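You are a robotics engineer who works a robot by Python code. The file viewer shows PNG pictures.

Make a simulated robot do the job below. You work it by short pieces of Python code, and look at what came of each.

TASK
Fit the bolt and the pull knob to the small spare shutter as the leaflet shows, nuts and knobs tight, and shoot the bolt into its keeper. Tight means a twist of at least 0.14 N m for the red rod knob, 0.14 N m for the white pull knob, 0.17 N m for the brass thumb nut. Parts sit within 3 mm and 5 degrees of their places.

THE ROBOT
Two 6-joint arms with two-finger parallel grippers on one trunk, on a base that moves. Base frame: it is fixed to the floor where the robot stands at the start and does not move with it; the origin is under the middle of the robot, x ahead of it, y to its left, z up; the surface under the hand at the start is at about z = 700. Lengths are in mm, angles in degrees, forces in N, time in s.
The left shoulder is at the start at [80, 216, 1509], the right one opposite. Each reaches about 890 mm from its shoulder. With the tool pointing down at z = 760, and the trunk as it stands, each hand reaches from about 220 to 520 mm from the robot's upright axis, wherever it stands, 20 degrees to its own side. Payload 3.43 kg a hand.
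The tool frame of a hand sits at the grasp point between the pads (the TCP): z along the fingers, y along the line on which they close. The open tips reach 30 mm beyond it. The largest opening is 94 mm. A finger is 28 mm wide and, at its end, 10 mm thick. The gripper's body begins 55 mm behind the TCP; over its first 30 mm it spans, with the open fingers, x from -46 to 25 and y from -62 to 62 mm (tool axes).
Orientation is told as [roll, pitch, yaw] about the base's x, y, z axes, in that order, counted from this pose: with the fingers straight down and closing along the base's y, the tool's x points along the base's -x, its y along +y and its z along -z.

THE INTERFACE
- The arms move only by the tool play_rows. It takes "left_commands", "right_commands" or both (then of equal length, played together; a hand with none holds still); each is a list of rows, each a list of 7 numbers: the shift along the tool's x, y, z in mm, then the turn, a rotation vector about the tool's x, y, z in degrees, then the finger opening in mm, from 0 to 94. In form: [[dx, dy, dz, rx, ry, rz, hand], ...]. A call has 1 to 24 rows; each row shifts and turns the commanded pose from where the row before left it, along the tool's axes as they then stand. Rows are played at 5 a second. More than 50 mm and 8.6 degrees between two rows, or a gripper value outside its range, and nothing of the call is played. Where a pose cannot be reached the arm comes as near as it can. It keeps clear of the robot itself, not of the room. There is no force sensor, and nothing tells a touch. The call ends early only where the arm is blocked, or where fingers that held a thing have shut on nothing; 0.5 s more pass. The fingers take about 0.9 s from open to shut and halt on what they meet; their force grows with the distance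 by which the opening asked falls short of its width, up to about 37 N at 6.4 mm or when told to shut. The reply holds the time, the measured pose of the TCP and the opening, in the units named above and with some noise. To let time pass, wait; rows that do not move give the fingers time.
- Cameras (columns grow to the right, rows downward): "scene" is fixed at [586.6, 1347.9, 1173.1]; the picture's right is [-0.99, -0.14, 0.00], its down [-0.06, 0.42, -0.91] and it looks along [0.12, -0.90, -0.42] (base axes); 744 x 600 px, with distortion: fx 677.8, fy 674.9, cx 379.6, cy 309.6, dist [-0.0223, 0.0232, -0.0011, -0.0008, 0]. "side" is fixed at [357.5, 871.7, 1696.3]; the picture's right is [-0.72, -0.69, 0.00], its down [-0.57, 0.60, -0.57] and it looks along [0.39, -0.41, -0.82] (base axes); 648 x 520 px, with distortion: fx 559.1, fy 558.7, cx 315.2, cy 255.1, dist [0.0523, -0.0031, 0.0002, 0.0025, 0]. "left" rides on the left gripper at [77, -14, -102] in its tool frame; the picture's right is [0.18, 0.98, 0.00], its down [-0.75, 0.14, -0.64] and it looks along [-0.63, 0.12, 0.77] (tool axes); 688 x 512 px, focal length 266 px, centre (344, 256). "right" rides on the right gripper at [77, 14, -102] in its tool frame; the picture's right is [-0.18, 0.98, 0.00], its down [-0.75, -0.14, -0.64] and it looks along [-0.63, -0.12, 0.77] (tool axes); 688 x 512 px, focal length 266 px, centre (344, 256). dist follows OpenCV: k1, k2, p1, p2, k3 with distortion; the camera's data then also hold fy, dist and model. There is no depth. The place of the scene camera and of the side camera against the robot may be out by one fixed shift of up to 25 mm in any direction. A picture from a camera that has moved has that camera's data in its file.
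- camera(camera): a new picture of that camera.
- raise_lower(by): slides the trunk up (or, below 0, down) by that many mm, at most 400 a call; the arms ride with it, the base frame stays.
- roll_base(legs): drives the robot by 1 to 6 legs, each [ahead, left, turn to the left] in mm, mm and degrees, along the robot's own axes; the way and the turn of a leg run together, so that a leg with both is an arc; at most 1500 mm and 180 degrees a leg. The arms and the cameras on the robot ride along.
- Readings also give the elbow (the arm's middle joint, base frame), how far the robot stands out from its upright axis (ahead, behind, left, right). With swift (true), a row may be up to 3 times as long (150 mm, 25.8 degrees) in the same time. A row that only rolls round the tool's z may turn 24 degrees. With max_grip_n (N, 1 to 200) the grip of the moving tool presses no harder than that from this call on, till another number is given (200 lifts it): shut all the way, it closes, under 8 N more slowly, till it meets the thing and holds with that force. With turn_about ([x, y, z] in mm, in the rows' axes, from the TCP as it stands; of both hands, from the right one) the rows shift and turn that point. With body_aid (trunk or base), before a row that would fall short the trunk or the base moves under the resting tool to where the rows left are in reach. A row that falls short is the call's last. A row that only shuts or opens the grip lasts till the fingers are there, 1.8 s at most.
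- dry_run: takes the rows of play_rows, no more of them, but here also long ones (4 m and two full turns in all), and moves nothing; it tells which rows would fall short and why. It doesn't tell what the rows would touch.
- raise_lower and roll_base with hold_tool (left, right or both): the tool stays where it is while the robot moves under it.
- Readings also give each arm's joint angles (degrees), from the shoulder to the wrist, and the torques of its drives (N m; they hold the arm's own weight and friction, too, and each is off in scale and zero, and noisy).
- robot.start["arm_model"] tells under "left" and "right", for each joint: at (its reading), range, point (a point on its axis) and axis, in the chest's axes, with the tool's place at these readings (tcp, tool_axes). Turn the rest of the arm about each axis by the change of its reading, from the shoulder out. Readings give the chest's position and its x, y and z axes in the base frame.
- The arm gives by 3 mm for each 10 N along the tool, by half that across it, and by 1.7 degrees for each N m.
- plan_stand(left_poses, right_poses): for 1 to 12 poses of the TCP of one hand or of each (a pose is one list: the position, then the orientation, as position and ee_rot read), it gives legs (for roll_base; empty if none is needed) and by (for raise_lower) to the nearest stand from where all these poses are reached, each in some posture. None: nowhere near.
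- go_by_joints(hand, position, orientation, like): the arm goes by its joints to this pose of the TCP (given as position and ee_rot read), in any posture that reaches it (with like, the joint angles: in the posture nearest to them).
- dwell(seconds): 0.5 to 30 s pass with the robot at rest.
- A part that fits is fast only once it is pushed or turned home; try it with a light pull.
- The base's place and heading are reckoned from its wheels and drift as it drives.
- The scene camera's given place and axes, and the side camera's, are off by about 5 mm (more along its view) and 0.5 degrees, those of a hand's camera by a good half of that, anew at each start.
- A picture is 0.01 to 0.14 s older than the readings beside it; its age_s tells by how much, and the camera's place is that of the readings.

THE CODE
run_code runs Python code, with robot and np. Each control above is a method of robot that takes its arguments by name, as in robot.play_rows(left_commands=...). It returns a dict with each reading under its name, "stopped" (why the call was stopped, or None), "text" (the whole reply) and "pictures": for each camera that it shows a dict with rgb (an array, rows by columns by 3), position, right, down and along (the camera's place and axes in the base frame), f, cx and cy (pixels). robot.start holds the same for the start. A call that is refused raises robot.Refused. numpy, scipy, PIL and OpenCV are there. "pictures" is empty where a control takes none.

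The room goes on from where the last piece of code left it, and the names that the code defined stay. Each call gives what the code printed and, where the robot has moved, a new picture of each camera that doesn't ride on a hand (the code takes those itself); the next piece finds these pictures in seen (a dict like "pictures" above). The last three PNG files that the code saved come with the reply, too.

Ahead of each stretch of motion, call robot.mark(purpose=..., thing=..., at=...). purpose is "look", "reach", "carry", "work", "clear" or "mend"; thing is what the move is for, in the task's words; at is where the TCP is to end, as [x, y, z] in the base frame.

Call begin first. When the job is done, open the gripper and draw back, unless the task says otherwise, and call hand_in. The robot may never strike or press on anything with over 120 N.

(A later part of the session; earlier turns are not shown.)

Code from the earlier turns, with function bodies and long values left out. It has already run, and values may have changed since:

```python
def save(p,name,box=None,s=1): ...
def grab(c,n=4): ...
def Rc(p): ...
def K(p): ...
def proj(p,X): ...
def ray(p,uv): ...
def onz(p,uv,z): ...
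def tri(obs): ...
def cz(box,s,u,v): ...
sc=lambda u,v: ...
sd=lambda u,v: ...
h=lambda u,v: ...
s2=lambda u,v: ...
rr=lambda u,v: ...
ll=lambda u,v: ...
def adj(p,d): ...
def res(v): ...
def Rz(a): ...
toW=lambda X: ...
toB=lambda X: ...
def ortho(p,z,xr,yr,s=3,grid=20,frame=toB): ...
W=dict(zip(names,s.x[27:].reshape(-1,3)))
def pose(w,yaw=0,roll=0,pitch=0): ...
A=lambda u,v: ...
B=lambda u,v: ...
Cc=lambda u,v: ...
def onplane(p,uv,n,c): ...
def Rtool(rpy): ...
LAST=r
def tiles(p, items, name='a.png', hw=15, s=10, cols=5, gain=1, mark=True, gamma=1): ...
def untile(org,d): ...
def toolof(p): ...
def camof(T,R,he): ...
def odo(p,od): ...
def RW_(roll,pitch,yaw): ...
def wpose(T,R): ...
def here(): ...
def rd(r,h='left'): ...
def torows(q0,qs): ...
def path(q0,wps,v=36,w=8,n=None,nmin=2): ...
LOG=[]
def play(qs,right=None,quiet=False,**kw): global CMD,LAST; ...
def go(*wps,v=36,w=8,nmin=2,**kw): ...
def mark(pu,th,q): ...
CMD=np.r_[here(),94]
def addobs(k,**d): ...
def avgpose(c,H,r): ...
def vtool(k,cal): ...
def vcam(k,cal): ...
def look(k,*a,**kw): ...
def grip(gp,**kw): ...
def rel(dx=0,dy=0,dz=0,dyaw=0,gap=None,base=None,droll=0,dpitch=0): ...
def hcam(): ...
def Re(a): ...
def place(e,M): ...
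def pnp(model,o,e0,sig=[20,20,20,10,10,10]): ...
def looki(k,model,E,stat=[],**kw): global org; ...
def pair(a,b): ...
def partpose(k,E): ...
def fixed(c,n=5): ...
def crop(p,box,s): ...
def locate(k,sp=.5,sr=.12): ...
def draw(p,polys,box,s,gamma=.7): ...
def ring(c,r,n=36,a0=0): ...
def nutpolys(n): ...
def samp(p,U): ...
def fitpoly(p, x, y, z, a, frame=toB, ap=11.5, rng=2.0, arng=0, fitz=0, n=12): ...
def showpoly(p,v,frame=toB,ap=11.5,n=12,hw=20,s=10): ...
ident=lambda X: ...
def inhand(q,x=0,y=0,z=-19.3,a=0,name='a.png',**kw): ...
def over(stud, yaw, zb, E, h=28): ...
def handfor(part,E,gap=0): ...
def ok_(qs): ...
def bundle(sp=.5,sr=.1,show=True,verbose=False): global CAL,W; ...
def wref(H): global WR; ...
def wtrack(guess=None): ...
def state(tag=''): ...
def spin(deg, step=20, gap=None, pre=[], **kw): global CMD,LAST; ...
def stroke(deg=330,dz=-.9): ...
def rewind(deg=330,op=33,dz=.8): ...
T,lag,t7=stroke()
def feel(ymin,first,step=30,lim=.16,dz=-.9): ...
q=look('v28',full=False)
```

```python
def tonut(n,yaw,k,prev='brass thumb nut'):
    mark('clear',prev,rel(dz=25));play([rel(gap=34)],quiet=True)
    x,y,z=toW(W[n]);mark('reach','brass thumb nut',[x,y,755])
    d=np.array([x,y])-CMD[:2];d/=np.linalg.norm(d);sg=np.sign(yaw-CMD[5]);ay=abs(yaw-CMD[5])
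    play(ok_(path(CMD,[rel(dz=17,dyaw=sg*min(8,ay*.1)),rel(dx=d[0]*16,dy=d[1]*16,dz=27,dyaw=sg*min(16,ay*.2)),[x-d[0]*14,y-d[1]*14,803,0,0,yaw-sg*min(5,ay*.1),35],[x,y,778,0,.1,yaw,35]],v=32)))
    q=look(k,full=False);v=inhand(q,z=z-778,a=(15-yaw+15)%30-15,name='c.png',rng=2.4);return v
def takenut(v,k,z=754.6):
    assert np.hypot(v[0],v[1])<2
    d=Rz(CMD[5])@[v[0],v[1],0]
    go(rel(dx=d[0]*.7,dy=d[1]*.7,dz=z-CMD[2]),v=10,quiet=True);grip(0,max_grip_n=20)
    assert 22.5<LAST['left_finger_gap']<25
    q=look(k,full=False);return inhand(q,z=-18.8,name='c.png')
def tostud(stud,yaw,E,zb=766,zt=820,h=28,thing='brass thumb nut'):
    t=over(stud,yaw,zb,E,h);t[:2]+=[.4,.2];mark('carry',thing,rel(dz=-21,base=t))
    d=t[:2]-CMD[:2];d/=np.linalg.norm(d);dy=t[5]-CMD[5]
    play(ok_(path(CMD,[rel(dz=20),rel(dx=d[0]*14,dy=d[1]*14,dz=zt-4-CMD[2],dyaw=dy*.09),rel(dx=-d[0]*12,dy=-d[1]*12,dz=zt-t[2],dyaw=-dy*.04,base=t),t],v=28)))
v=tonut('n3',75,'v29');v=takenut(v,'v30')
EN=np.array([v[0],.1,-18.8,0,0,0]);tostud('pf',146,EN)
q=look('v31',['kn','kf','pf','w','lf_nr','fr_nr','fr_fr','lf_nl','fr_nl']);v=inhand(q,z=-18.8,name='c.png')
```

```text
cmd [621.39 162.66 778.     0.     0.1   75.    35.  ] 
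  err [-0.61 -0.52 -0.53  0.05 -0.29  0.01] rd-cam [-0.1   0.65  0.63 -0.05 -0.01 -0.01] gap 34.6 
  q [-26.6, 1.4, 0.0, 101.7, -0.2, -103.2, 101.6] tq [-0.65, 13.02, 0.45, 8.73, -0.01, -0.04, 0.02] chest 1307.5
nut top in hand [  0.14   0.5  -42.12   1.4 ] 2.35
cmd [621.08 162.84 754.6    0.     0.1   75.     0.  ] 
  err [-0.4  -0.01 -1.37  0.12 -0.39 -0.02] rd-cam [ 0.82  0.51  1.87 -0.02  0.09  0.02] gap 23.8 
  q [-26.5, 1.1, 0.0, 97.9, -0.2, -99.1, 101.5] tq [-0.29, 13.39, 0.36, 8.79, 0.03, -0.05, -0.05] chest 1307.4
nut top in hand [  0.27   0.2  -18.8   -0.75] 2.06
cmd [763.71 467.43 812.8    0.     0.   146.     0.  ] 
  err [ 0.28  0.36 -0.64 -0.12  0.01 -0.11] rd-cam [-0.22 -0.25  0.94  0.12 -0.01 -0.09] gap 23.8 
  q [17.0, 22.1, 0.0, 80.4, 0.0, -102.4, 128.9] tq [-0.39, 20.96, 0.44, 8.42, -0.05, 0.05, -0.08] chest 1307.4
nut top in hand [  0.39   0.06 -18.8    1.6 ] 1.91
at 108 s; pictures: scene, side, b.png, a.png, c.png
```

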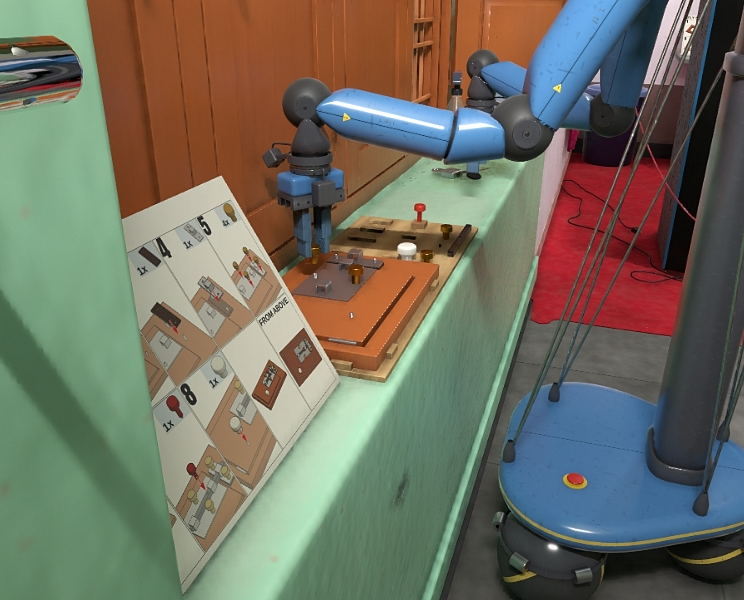

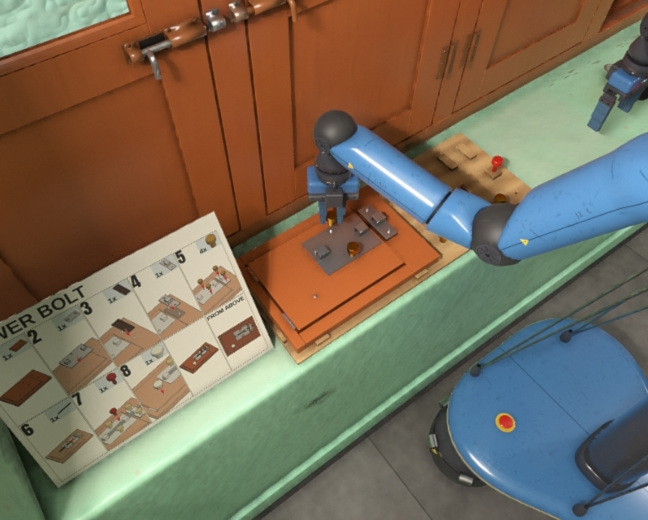

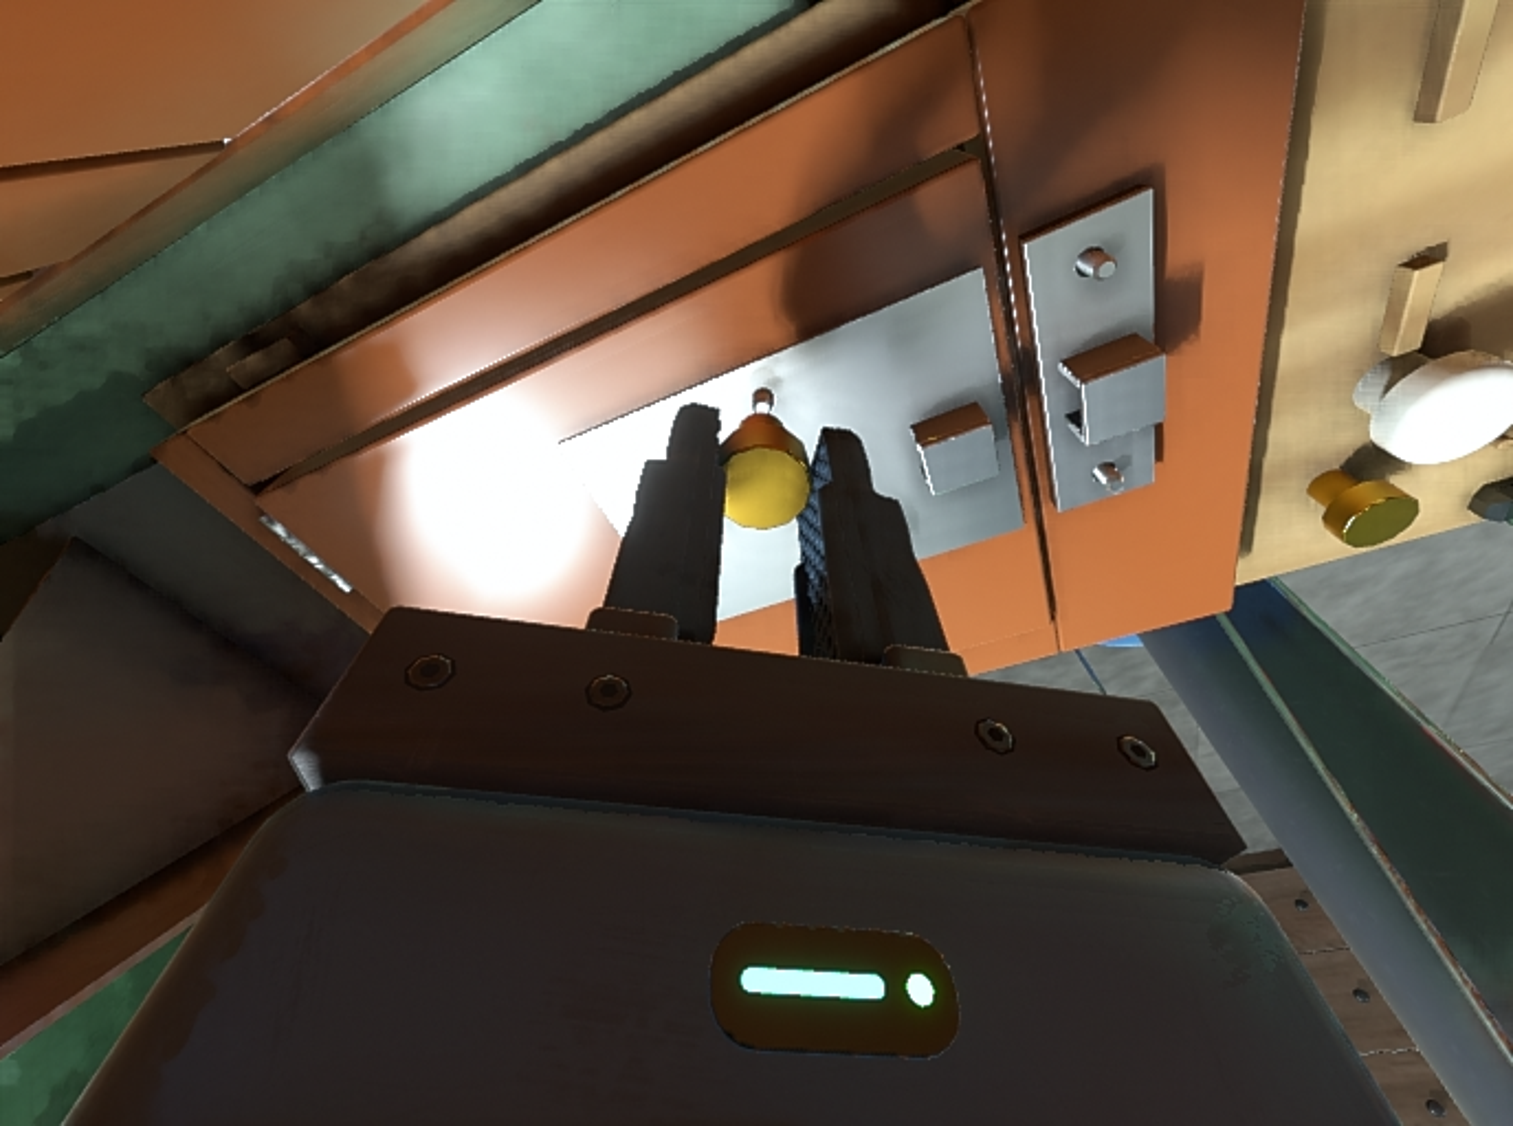

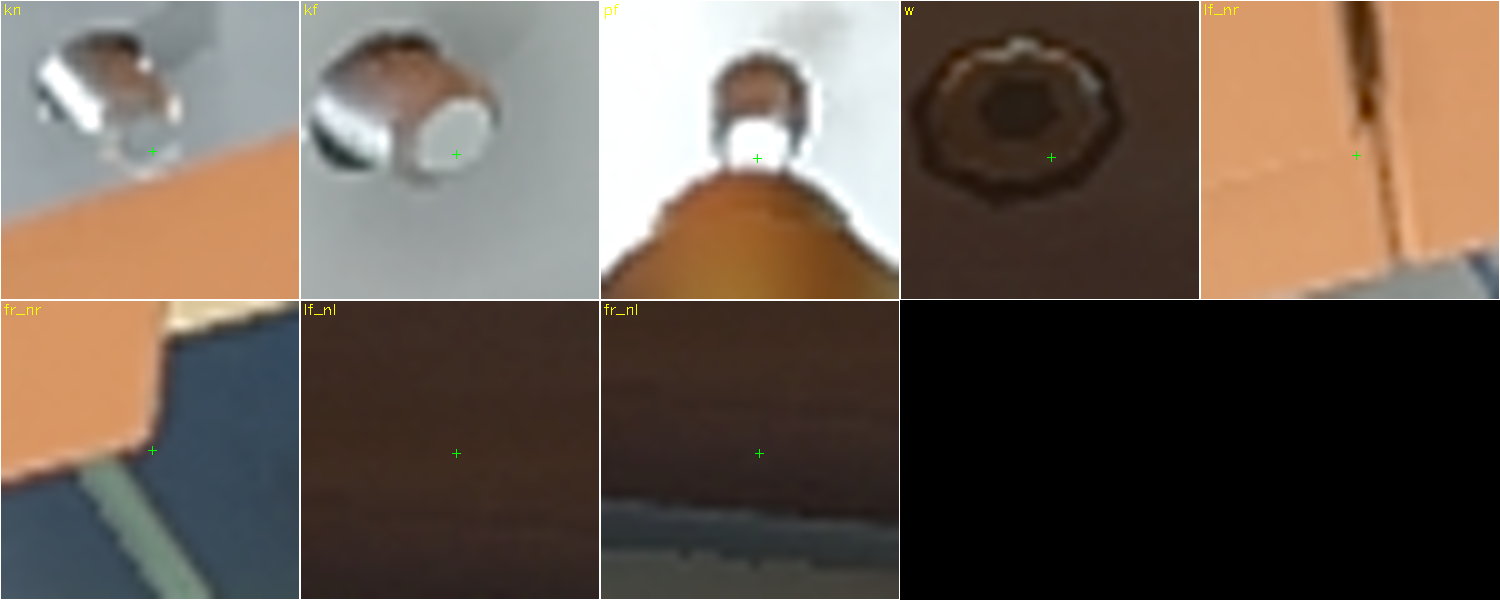

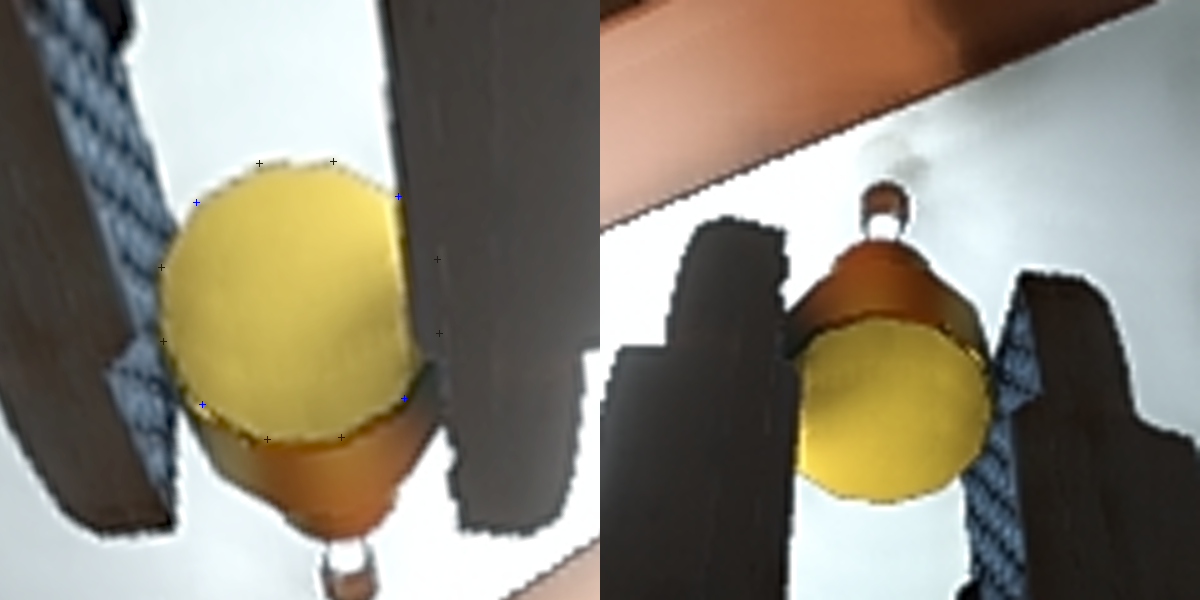

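```python
addobs('v31',kn=(146,141),kf=(453,136),pf=(757,146),fr_nr=(153,440))
def seat(k,stud,E,zb=743.3,h=28,thing='brass thumb nut'):
    H=locate(k,sp=.7);pp=partpose(k,E);b=place(pp,[0,0,-h]);d=toW(W[stud])-b;print('bottom',b,'to stud',d)
    assert np.hypot(d[0],d[1])<2.5
    wref(H)
    dz=zb-b[2];a=rel(dx=d[0],dy=d[1]);mark('carry',thing,rel(dz=dz,base=a))
    play([rel(dx=d[0]*.6,dy=d[1]*.6,dz=dz*.14)]+[rel(dz=dz*f,base=a) for f in (.4,.6,.73,.82,.89,.95,1)])
    state('seated')
EN=np.array([.35,.1,-18.8,0,0,0]);seat('v31','pf',EN)
q=look('v32',['kn','kf','fr_nr'],full=False);v=inhand(q,z=-18.8,name='c.png')
```

```text
v31 pose-cmd [-0.51  0.27  0.41 -0.03  0.   -0.14] res px [ 0.4 -0.2  0.   0.3 -0.2 -0.  -0.1  0. ]
bottom [762.87 467.83 766.41] to stud [  0.16  -0.53 -17.55]
cmd [763.86 466.91 789.69   0.     0.   146.     0.  ] 
  err [ 0.11  0.14  1.03 -0.06 -0.03 -0.21] rd-cam [-0.03  0.12  0.58  0.16  0.03  0.01] gap 23.9 
  q [17.0, 21.8, 0.0, 76.7, -0.1, -98.6, 128.9] tq [-0.89, 22.13, 0.43, 7.96, 0.08, 0.29, 0.02] chest 1307.5
seated yaw 146 z 791.56 cmdz 789.69 xy-cmd [-0.48  0.3 ] rd dz 1.3 lag -0.20 t7 0.02 t2,t4 [22.13, 7.96] gap 23.9
nut top in hand [  0.46   0.06 -18.8    0.77] 1.9
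at 110 s; pictures: scene, side, a.png, c.png
```

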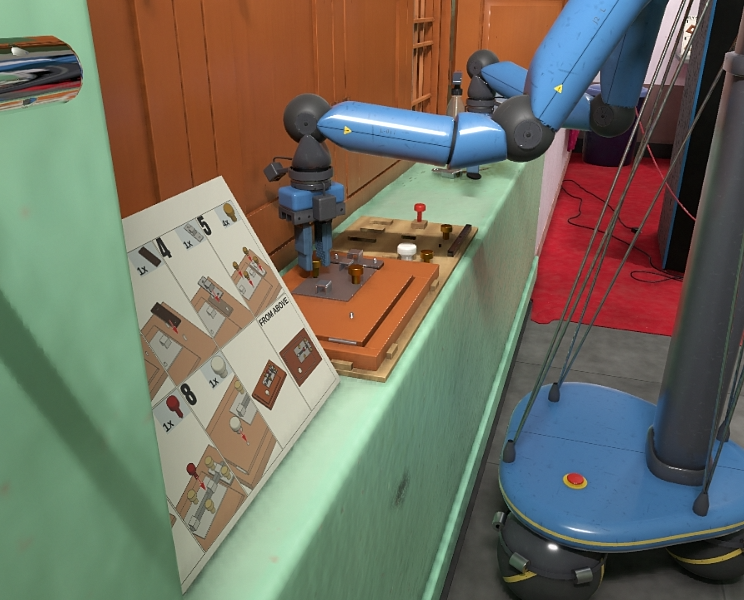

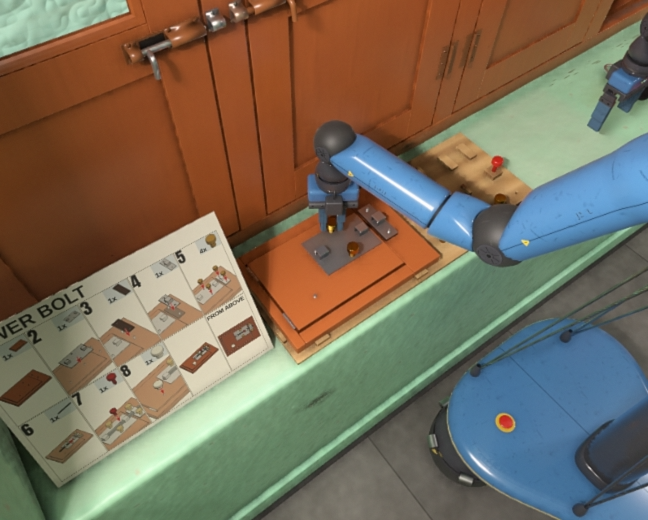

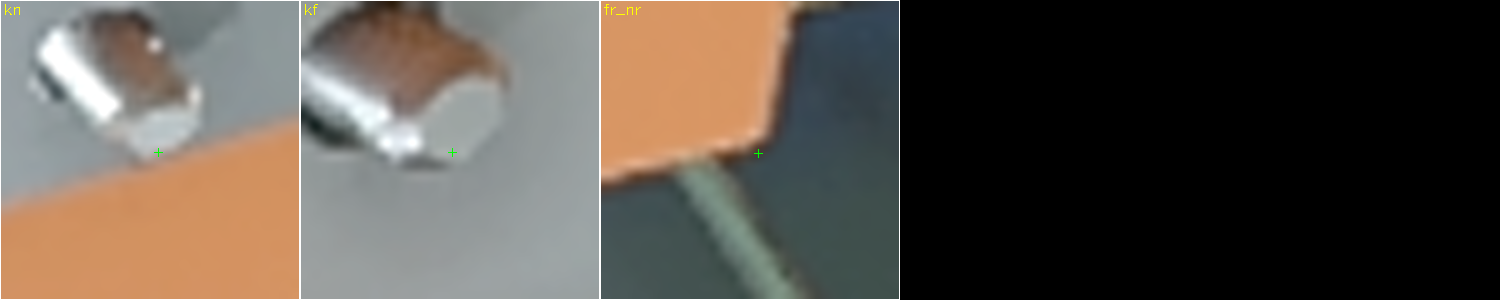

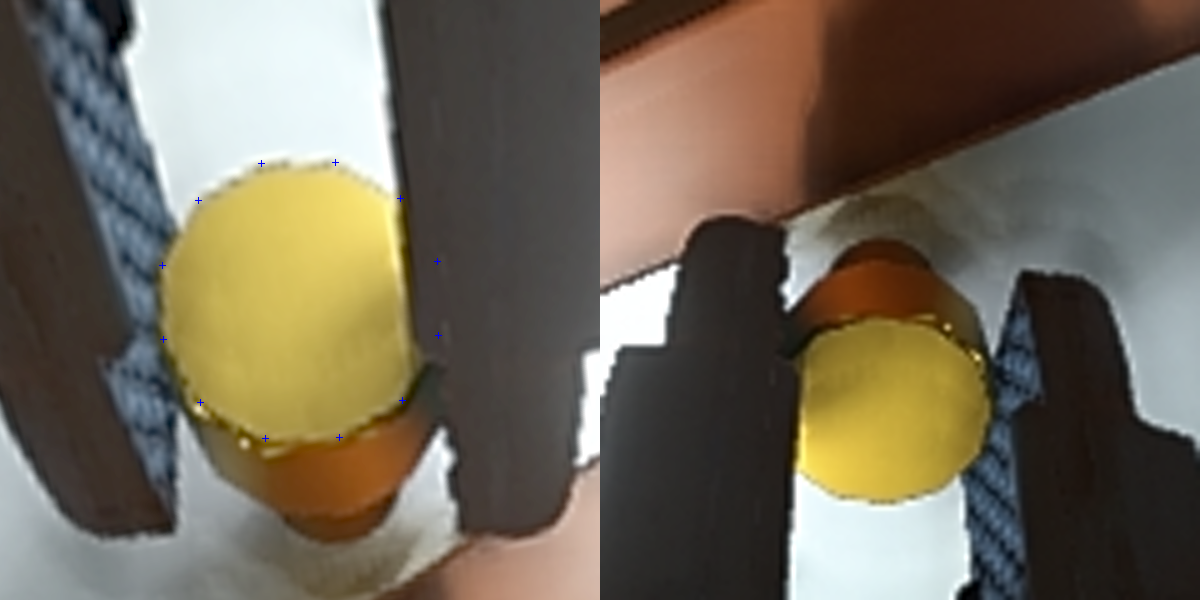

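```python
def nutangle(k,z=-20,name='a.png',**kw):
    q=look(k,full=False);return inhand(q,z=z,name=name,arng=15,**kw)
def rundown(k,S=297,n=5,thing='brass thumb nut'):
    mark('work',thing,rel(dz=-1));z0=CMD[2]
    spin(-S,23.6,pre=[rel(dz=-.3)]);T,lag,t7=state('stroke 1')
    for i in range(2,n+1):
        if t7<-.2: print('torque early');return
        rewind(S,dz=z0-CMD[2]+.1)
        if i==2:
            v=nutangle(k+'o',-18,'c.png');assert np.hypot(v[0],v[1])<2
        if i<n: spin(-S,23.6,pre=[rel(gap=0),rel(dz=-1.0,gap=0)])
        else: lastturn(S)
        T,lag,t7=state('stroke %d'%i)
    return nutangle(k)
def lastturn(S,F_=30,slow=[16,12,10,8,6,4],dz=-.9,close=True):
    global CMD,LAST
    pre=([rel(gap=0)] if close else [])+[rel(dz=dz,gap=0)];fast=S-sum(slow);m=int(np.ceil(fast/23.6+.5));wt=np.ones(m);wt[0]=.5
    rows=torows(CMD,pre)+[[0,0,0,0,0,float(a),0] for a in list(fast*wt/wt.sum())+slow]
    LAST=r=robot.play_rows(left_commands=rows,max_grip_n=F_);CMD=rel(dyaw=-S,base=pre[-1]);LOG.append((CMD.copy(),here(),r))
    if r['stopped']: print(r['text']);raise RuntimeError('stopped')
wref(wtrack());rundown('v33')
```

```text
stroke 1 yaw -151 z 790.80 cmdz 789.39 xy-cmd [0.   0.23] rd dz 1.4 lag -0.26 t7 -0.07 t2,t4 [23.54, 8.31] gap 23.8
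nut top in hand [  0.37   0.25 -18.     2.8 ] 2.2
stroke 2 yaw -151 z 790.03 cmdz 788.79 xy-cmd [-0.29 -0.36] rd dz 0.8 lag -0.13 t7 -0.04 t2,t4 [21.23, 8.33] gap 23.6
stroke 3 yaw -151 z 789.74 cmdz 788.79 xy-cmd [-0.97 -0.26] rd dz 0.6 lag -0.29 t7 -0.11 t2,t4 [21.37, 8.15] gap 23.7
stroke 4 yaw -151 z 790.23 cmdz 788.79 xy-cmd [-1.01 -0.39] rd dz 1.5 lag -0.19 t7 -0.06 t2,t4 [21.62, 7.86] gap 23.7
stroke 5 yaw -151 z 789.82 cmdz 788.89 xy-cmd [0.18 0.23] rd dz 0.6 lag 0.46 t7 -0.34 t2,t4 [22.0, 7.96] gap 23.4
nut top in hand [  0.22  -0.41 -20.     5.19] 1.58
at 146 s; pictures: scene, side, c.png, a.png
```

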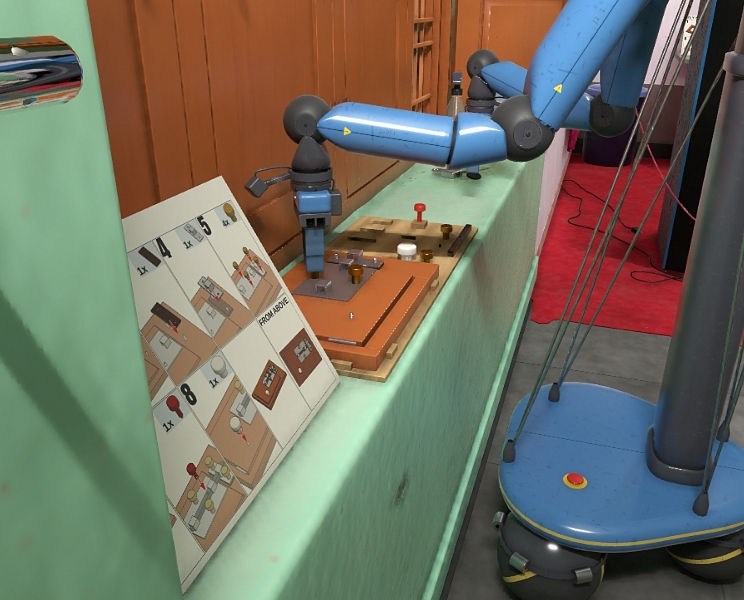

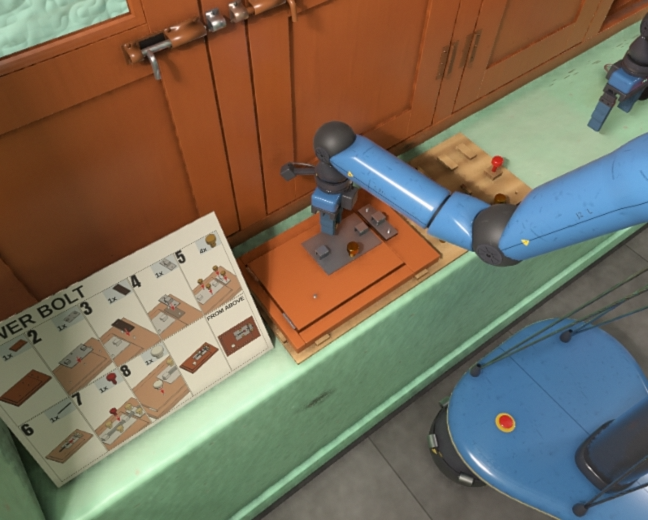

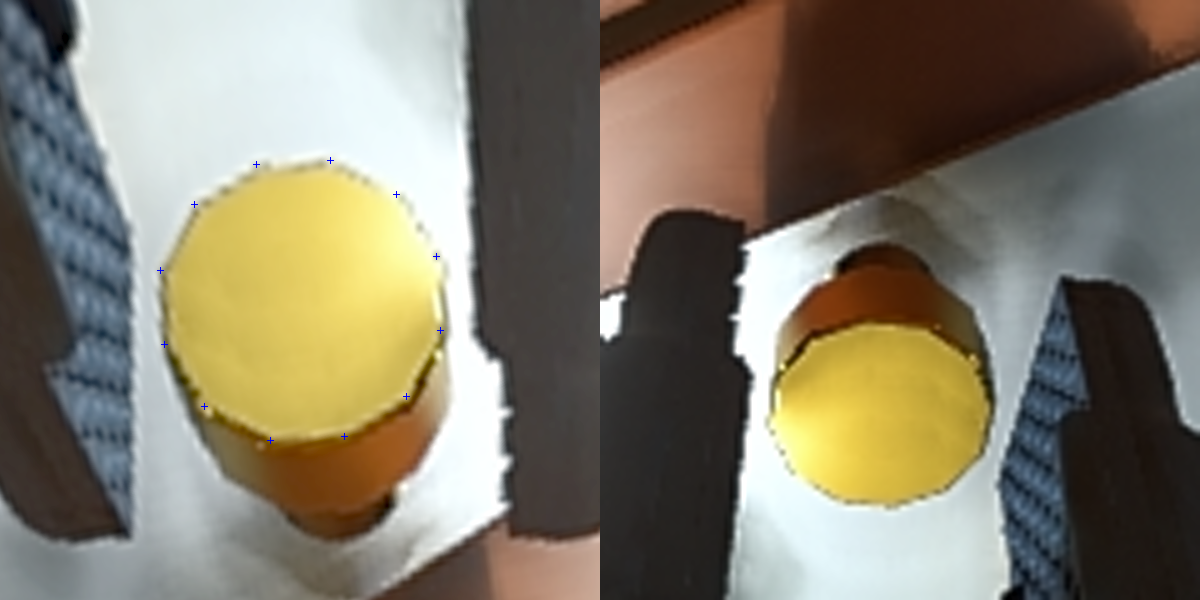

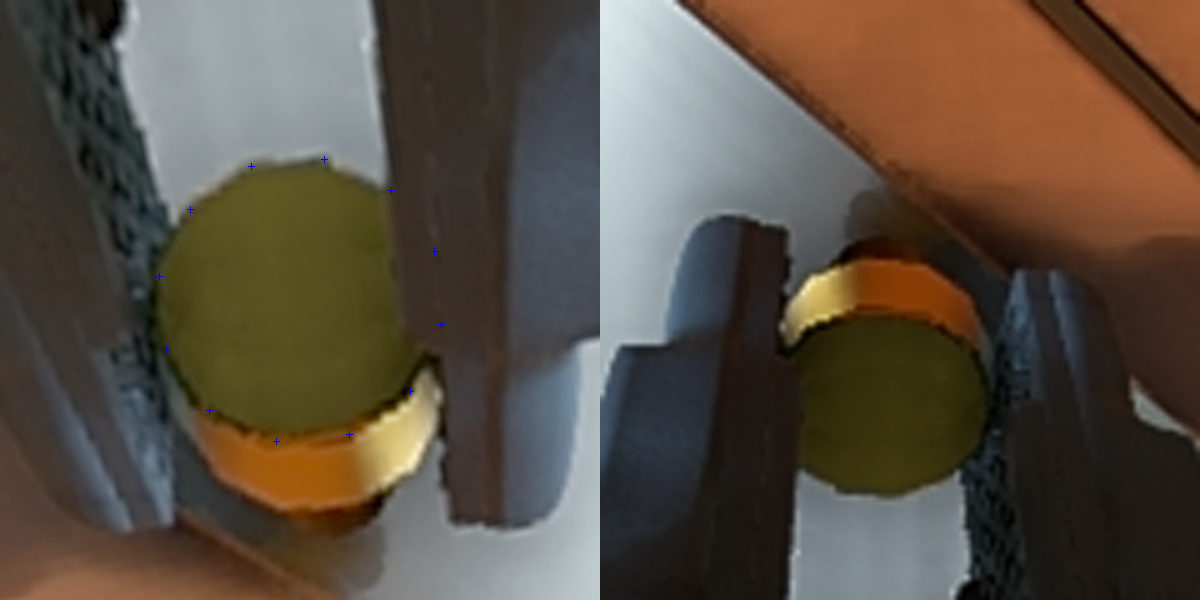

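```python
v=tonut('n1',-15,'v34');v=takenut(v,'v35')
EN=np.array([v[0],.1,-18.8,0,0,0]);tostud('kf',137,EN)
q=look('v36',['kn','kf','lf_nr','fr_nr','fr_fr']);v=inhand(q,z=-18.8,name='c.png')
```

```text
cmd [621.32 272.62 778.     0.     0.1  -15.    35.  ] 
  err [ 0.41 -1.8   0.36  0.05 -0.13 -0.06] rd-cam [ 0.45  1.06 -0.76 -0.15  0.03  0.06] gap 34.2 
  q [-9.2, -3.9, 0.0, 107.5, 0.0, -103.7, -5.8] tq [-0.14, 9.38, 0.39, 8.41, 0.11, 0.04, -0.09] chest 1309.2
nut top in hand [ -0.17   0.77 -42.11  -0.17] 2.27
cmd [621.34 273.17 754.6    0.     0.1  -15.     0.  ] 
  err [-1.03 -1.44 -0.44 -0.1  -0.01 -0.14] rd-cam [ 2.11  1.1  -0.76 -0.    0.01  0.14] gap 23.3 
  q [-8.9, -4.2, 0.0, 103.5, 0.1, -99.5, -6.1] tq [-0.43, 10.91, 0.42, 8.47, 0.03, 0.02, -0.03] chest 1309.1
nut top in hand [  0.85  -0.1  -18.8    0.13] 1.78
cmd [763.69 369.12 812.8    0.     0.   137.     0.  ] 
  err [ 1.41 -0.25 -0.72 -0.35 -0.05 -0.27] rd-cam [-1.15  0.04  0.22  0.05 -0.05  0.07] gap 23.3 
  q [5.3, 18.8, 0.0, 85.2, -0.3, -103.7, 131.5] tq [0.28, 21.5, 0.45, 8.63, 0.08, -0.03, 0.02] chest 1309.1
nut top in hand [  0.84   0.17 -18.8    0.72] 2.02
at 159 s; pictures: scene, side, b.png, a.png, c.png
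```

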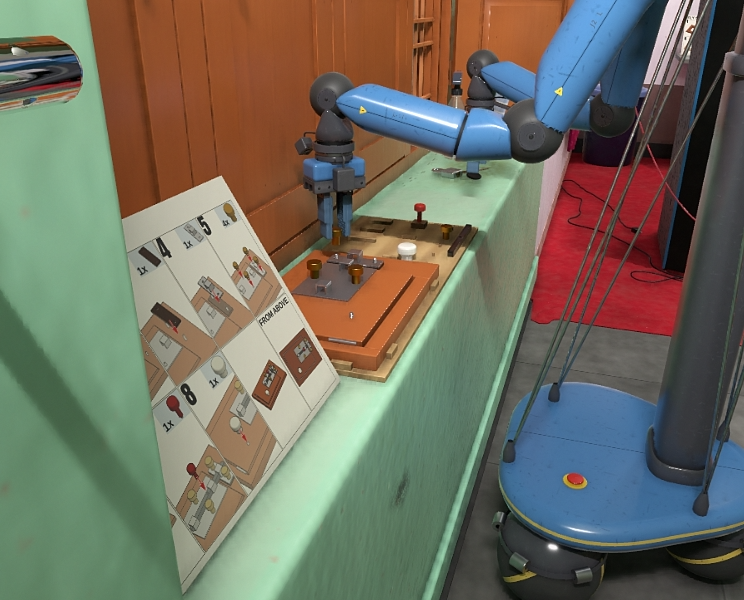

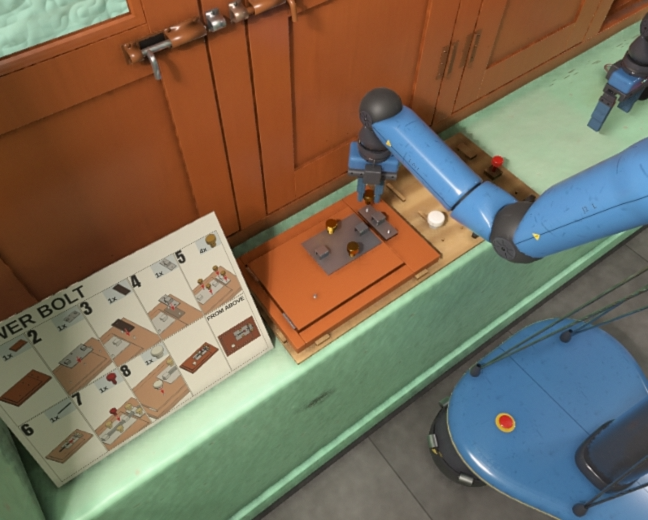

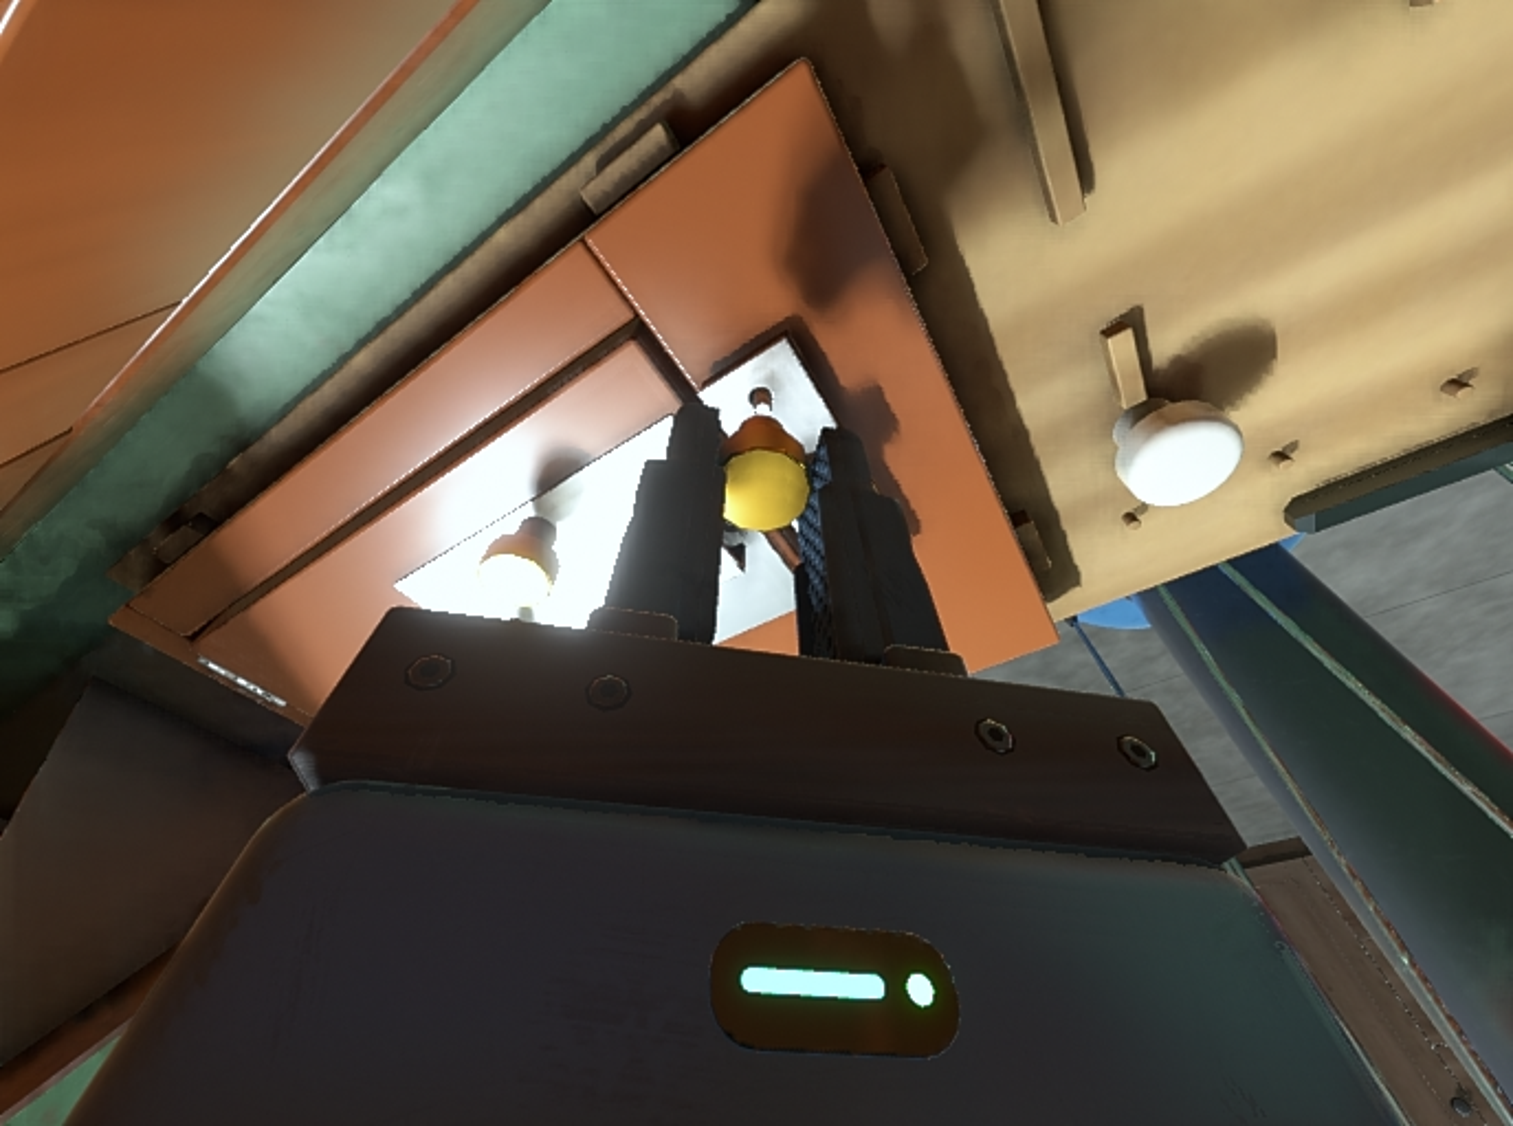

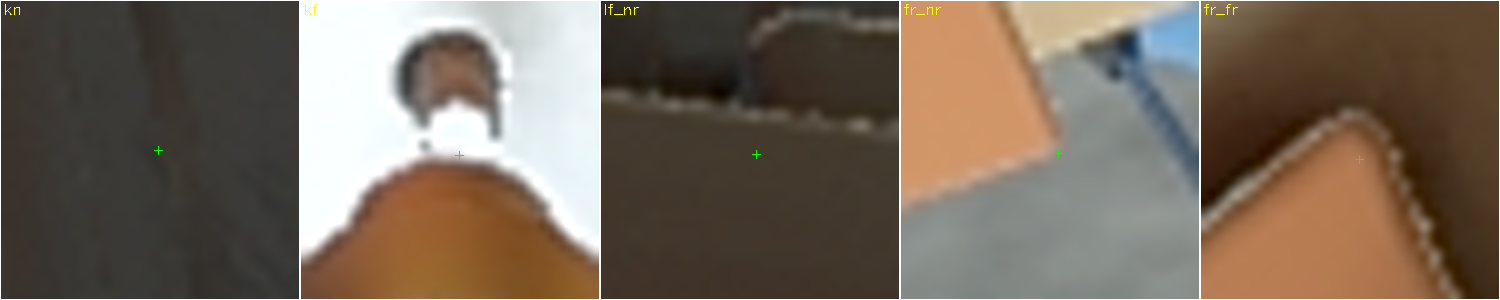

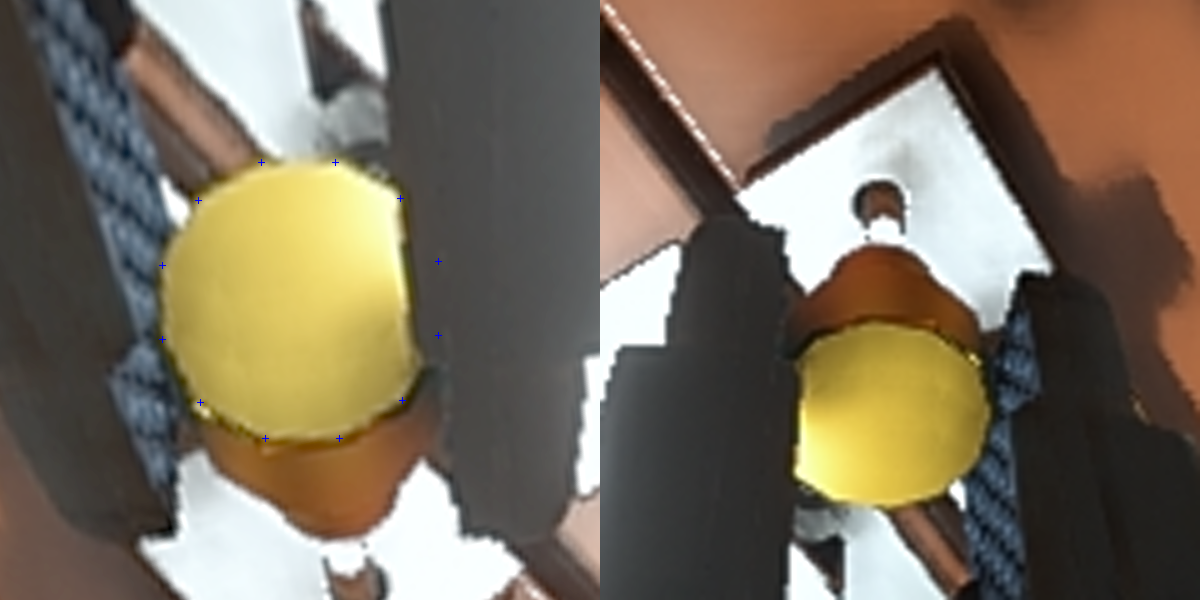

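```python
addobs('v36',kf=(459,139),fr_nr=(1063,148),fr_fr=(1360,120))
EN=np.array([.65,.1,-18.5,0,0,0]);seat('v36','kf',EN,zb=743.4)
def check_seated(k,E,zexp=791.4):
    T=wtrack();q=look(k,full=False);v=inhand(q,z=E[2],name=None)
    assert abs(T[2]-zexp)<1.3 and abs(v[0]-E[0])<.9,(T,v)
    wref(T)
def rundown(k,E,S=297,n=5,thing='brass thumb nut'):
    mark('work',thing,rel(dz=-1));z0=CMD[2];d=Rz(CMD[5])@[E[0],0,0]*.5
    spin(-S,23.6,pre=[rel(dx=d[0],dy=d[1],dz=-.3)]);T,lag,t7=state('stroke 1')
    for i in range(2,n+1):
        if t7<-.2: print('torque early');return
        spin(S,23.6,pre=[rel(gap=33),rel(dx=d[0],dy=d[1],dz=z0-CMD[2]+.1,gap=33)]);d=d*0
        if i==2:
            v=nutangle(k+'o',-18,'c.png');assert np.hypot(v[0],v[1])<2
        if i<n: spin(-S,23.6,pre=[rel(gap=0),rel(dz=-1.0,gap=0)])
        else: lastturn(S)
        T,lag,t7=state('stroke %d'%i)
    return nutangle(k)
check_seated('v37',EN);rundown('v38',EN)
```

```text
v36 pose-cmd [-0.69  0.56 -0.9  -0.22 -0.08 -0.14] res px [-0.1 -0.1  0.1 -0.1  0.   0.2]
bottom [762.53 370.24 765.4 ] to stud [  0.07  -0.8  -16.33]
cmd [763.75 368.32 790.8    0.     0.   137.     0.  ] 
  err [-0.49 -0.41 -1.6  -0.01 -0.15 -0.07] rd-cam [ 0.95  0.64  2.2   0.01 -0.15 -0.03] gap 23.4 
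  q [5.3, 18.6, 0.0, 81.5, -0.2, -100.2, 131.6] tq [-0.64, 21.31, 0.48, 9.63, 0.15, 0.3, -0.05] chest 1309.1
seated yaw 137 z 790.54 cmdz 790.80 xy-cmd [ 1.5  -0.37] rd dz -0.5 lag -0.09 t7 -0.05 t2,t4 [21.31, 9.63] gap 23.4
nut top in hand [  0.83   0.15 -18.5    1.52] 2.18
stroke 1 yaw -160 z 789.56 cmdz 790.50 xy-cmd [1.19 0.77] rd dz -0.7 lag -0.12 t7 -0.04 t2,t4 [22.36, 9.77] gap 23.3
nut top in hand [ -0.83   0.07 -18.     2.54] 2.91
stroke 2 yaw -160 z 790.23 cmdz 789.90 xy-cmd [0.47 1.13] rd dz 0.6 lag -0.07 t7 -0.05 t2,t4 [20.32, 8.05] gap 23.7
stroke 3 yaw -160 z 789.91 cmdz 789.90 xy-cmd [0.99 1.25] rd dz 0.3 lag -0.03 t7 -0.05 t2,t4 [20.39, 8.03] gap 23.7
stroke 4 yaw -160 z 789.57 cmdz 789.90 xy-cmd [0.27 1.02] rd dz 0.1 lag -0.22 t7 -0.06 t2,t4 [21.88, 9.53] gap 23.6
stroke 5 yaw -160 z 790.73 cmdz 790.00 xy-cmd [1.71 0.41] rd dz 0.4 lag 0.19 t7 -0.22 t2,t4 [18.32, 7.97] gap 23.0
nut top in hand [ -1.21   0.08 -20.     9.93] 1.32
at 198 s; pictures: scene, side, c.png, a.png
```

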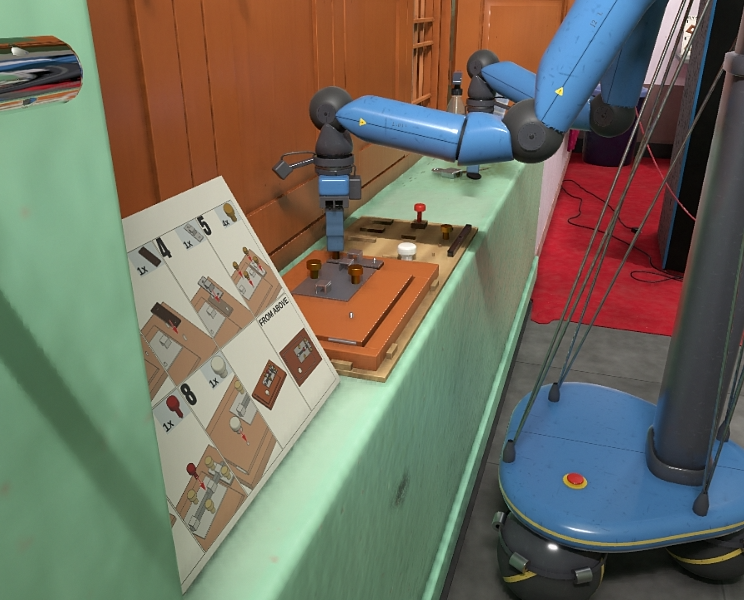

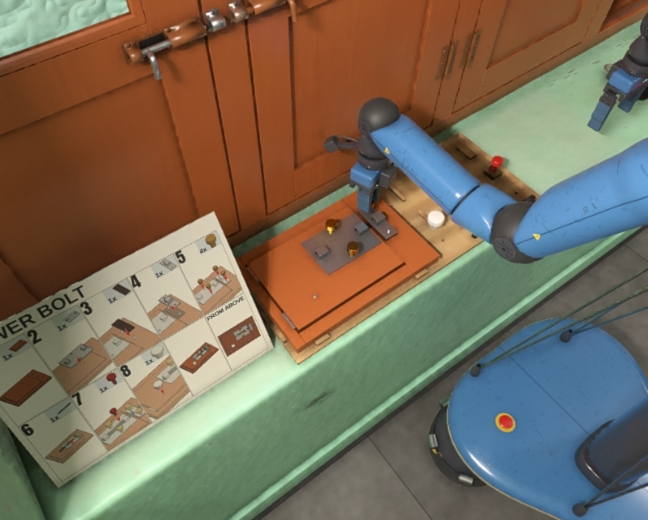

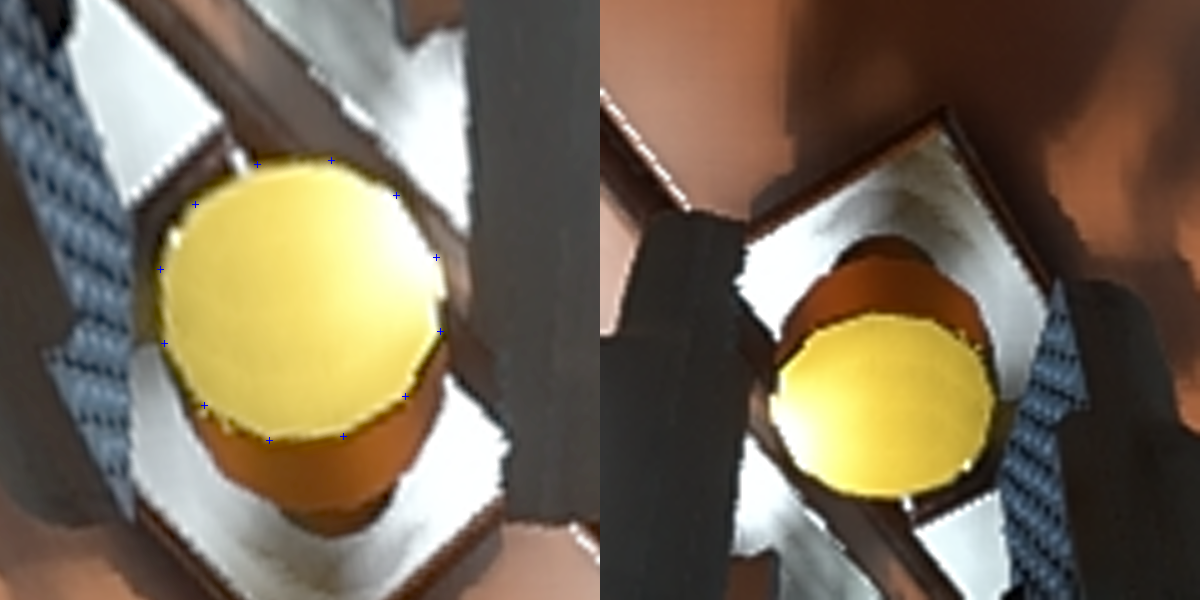

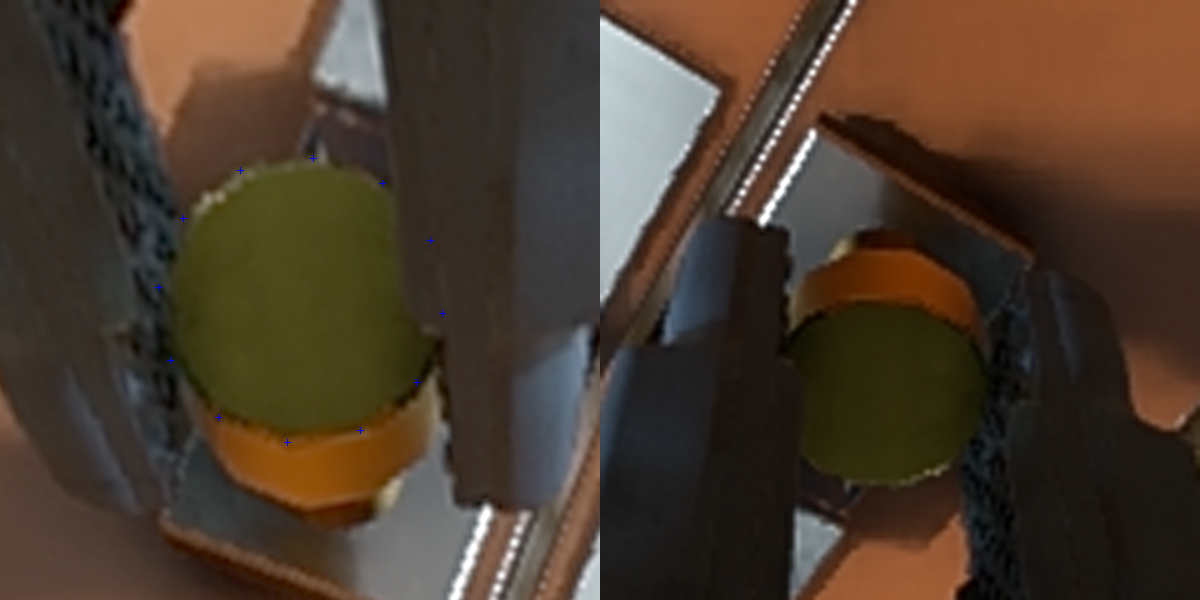

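```python
spin(90,23.6,pre=[rel(gap=33),rel(gap=33,dz=-1.2,dy=.3)]);state('open')
nutangle('v39',-20,'c.png')
lastturn(34,F_=32,slow=[8,8,6,4],dz=-.4);state('tight')
nutangle('v40')
```

```text
open yaw -70 z 789.42 cmdz 788.80 xy-cmd [ 1.61 -0.41] rd dz 0.7 lag 0.18 t7 -0.06 t2,t4 [20.95, 8.21] gap 33.1
nut top in hand [ -0.89   0.   -20.     8.14] 1.74
tight yaw -104 z 789.13 cmdz 788.40 xy-cmd [1.62 0.88] rd dz 0.7 lag 0.27 t7 -0.37 t2,t4 [19.84, 7.91] gap 23.6
nut top in hand [  0.31   0.66 -20.     8.97] 1.68
at 203 s; pictures: scene, side, c.png, a.png
```

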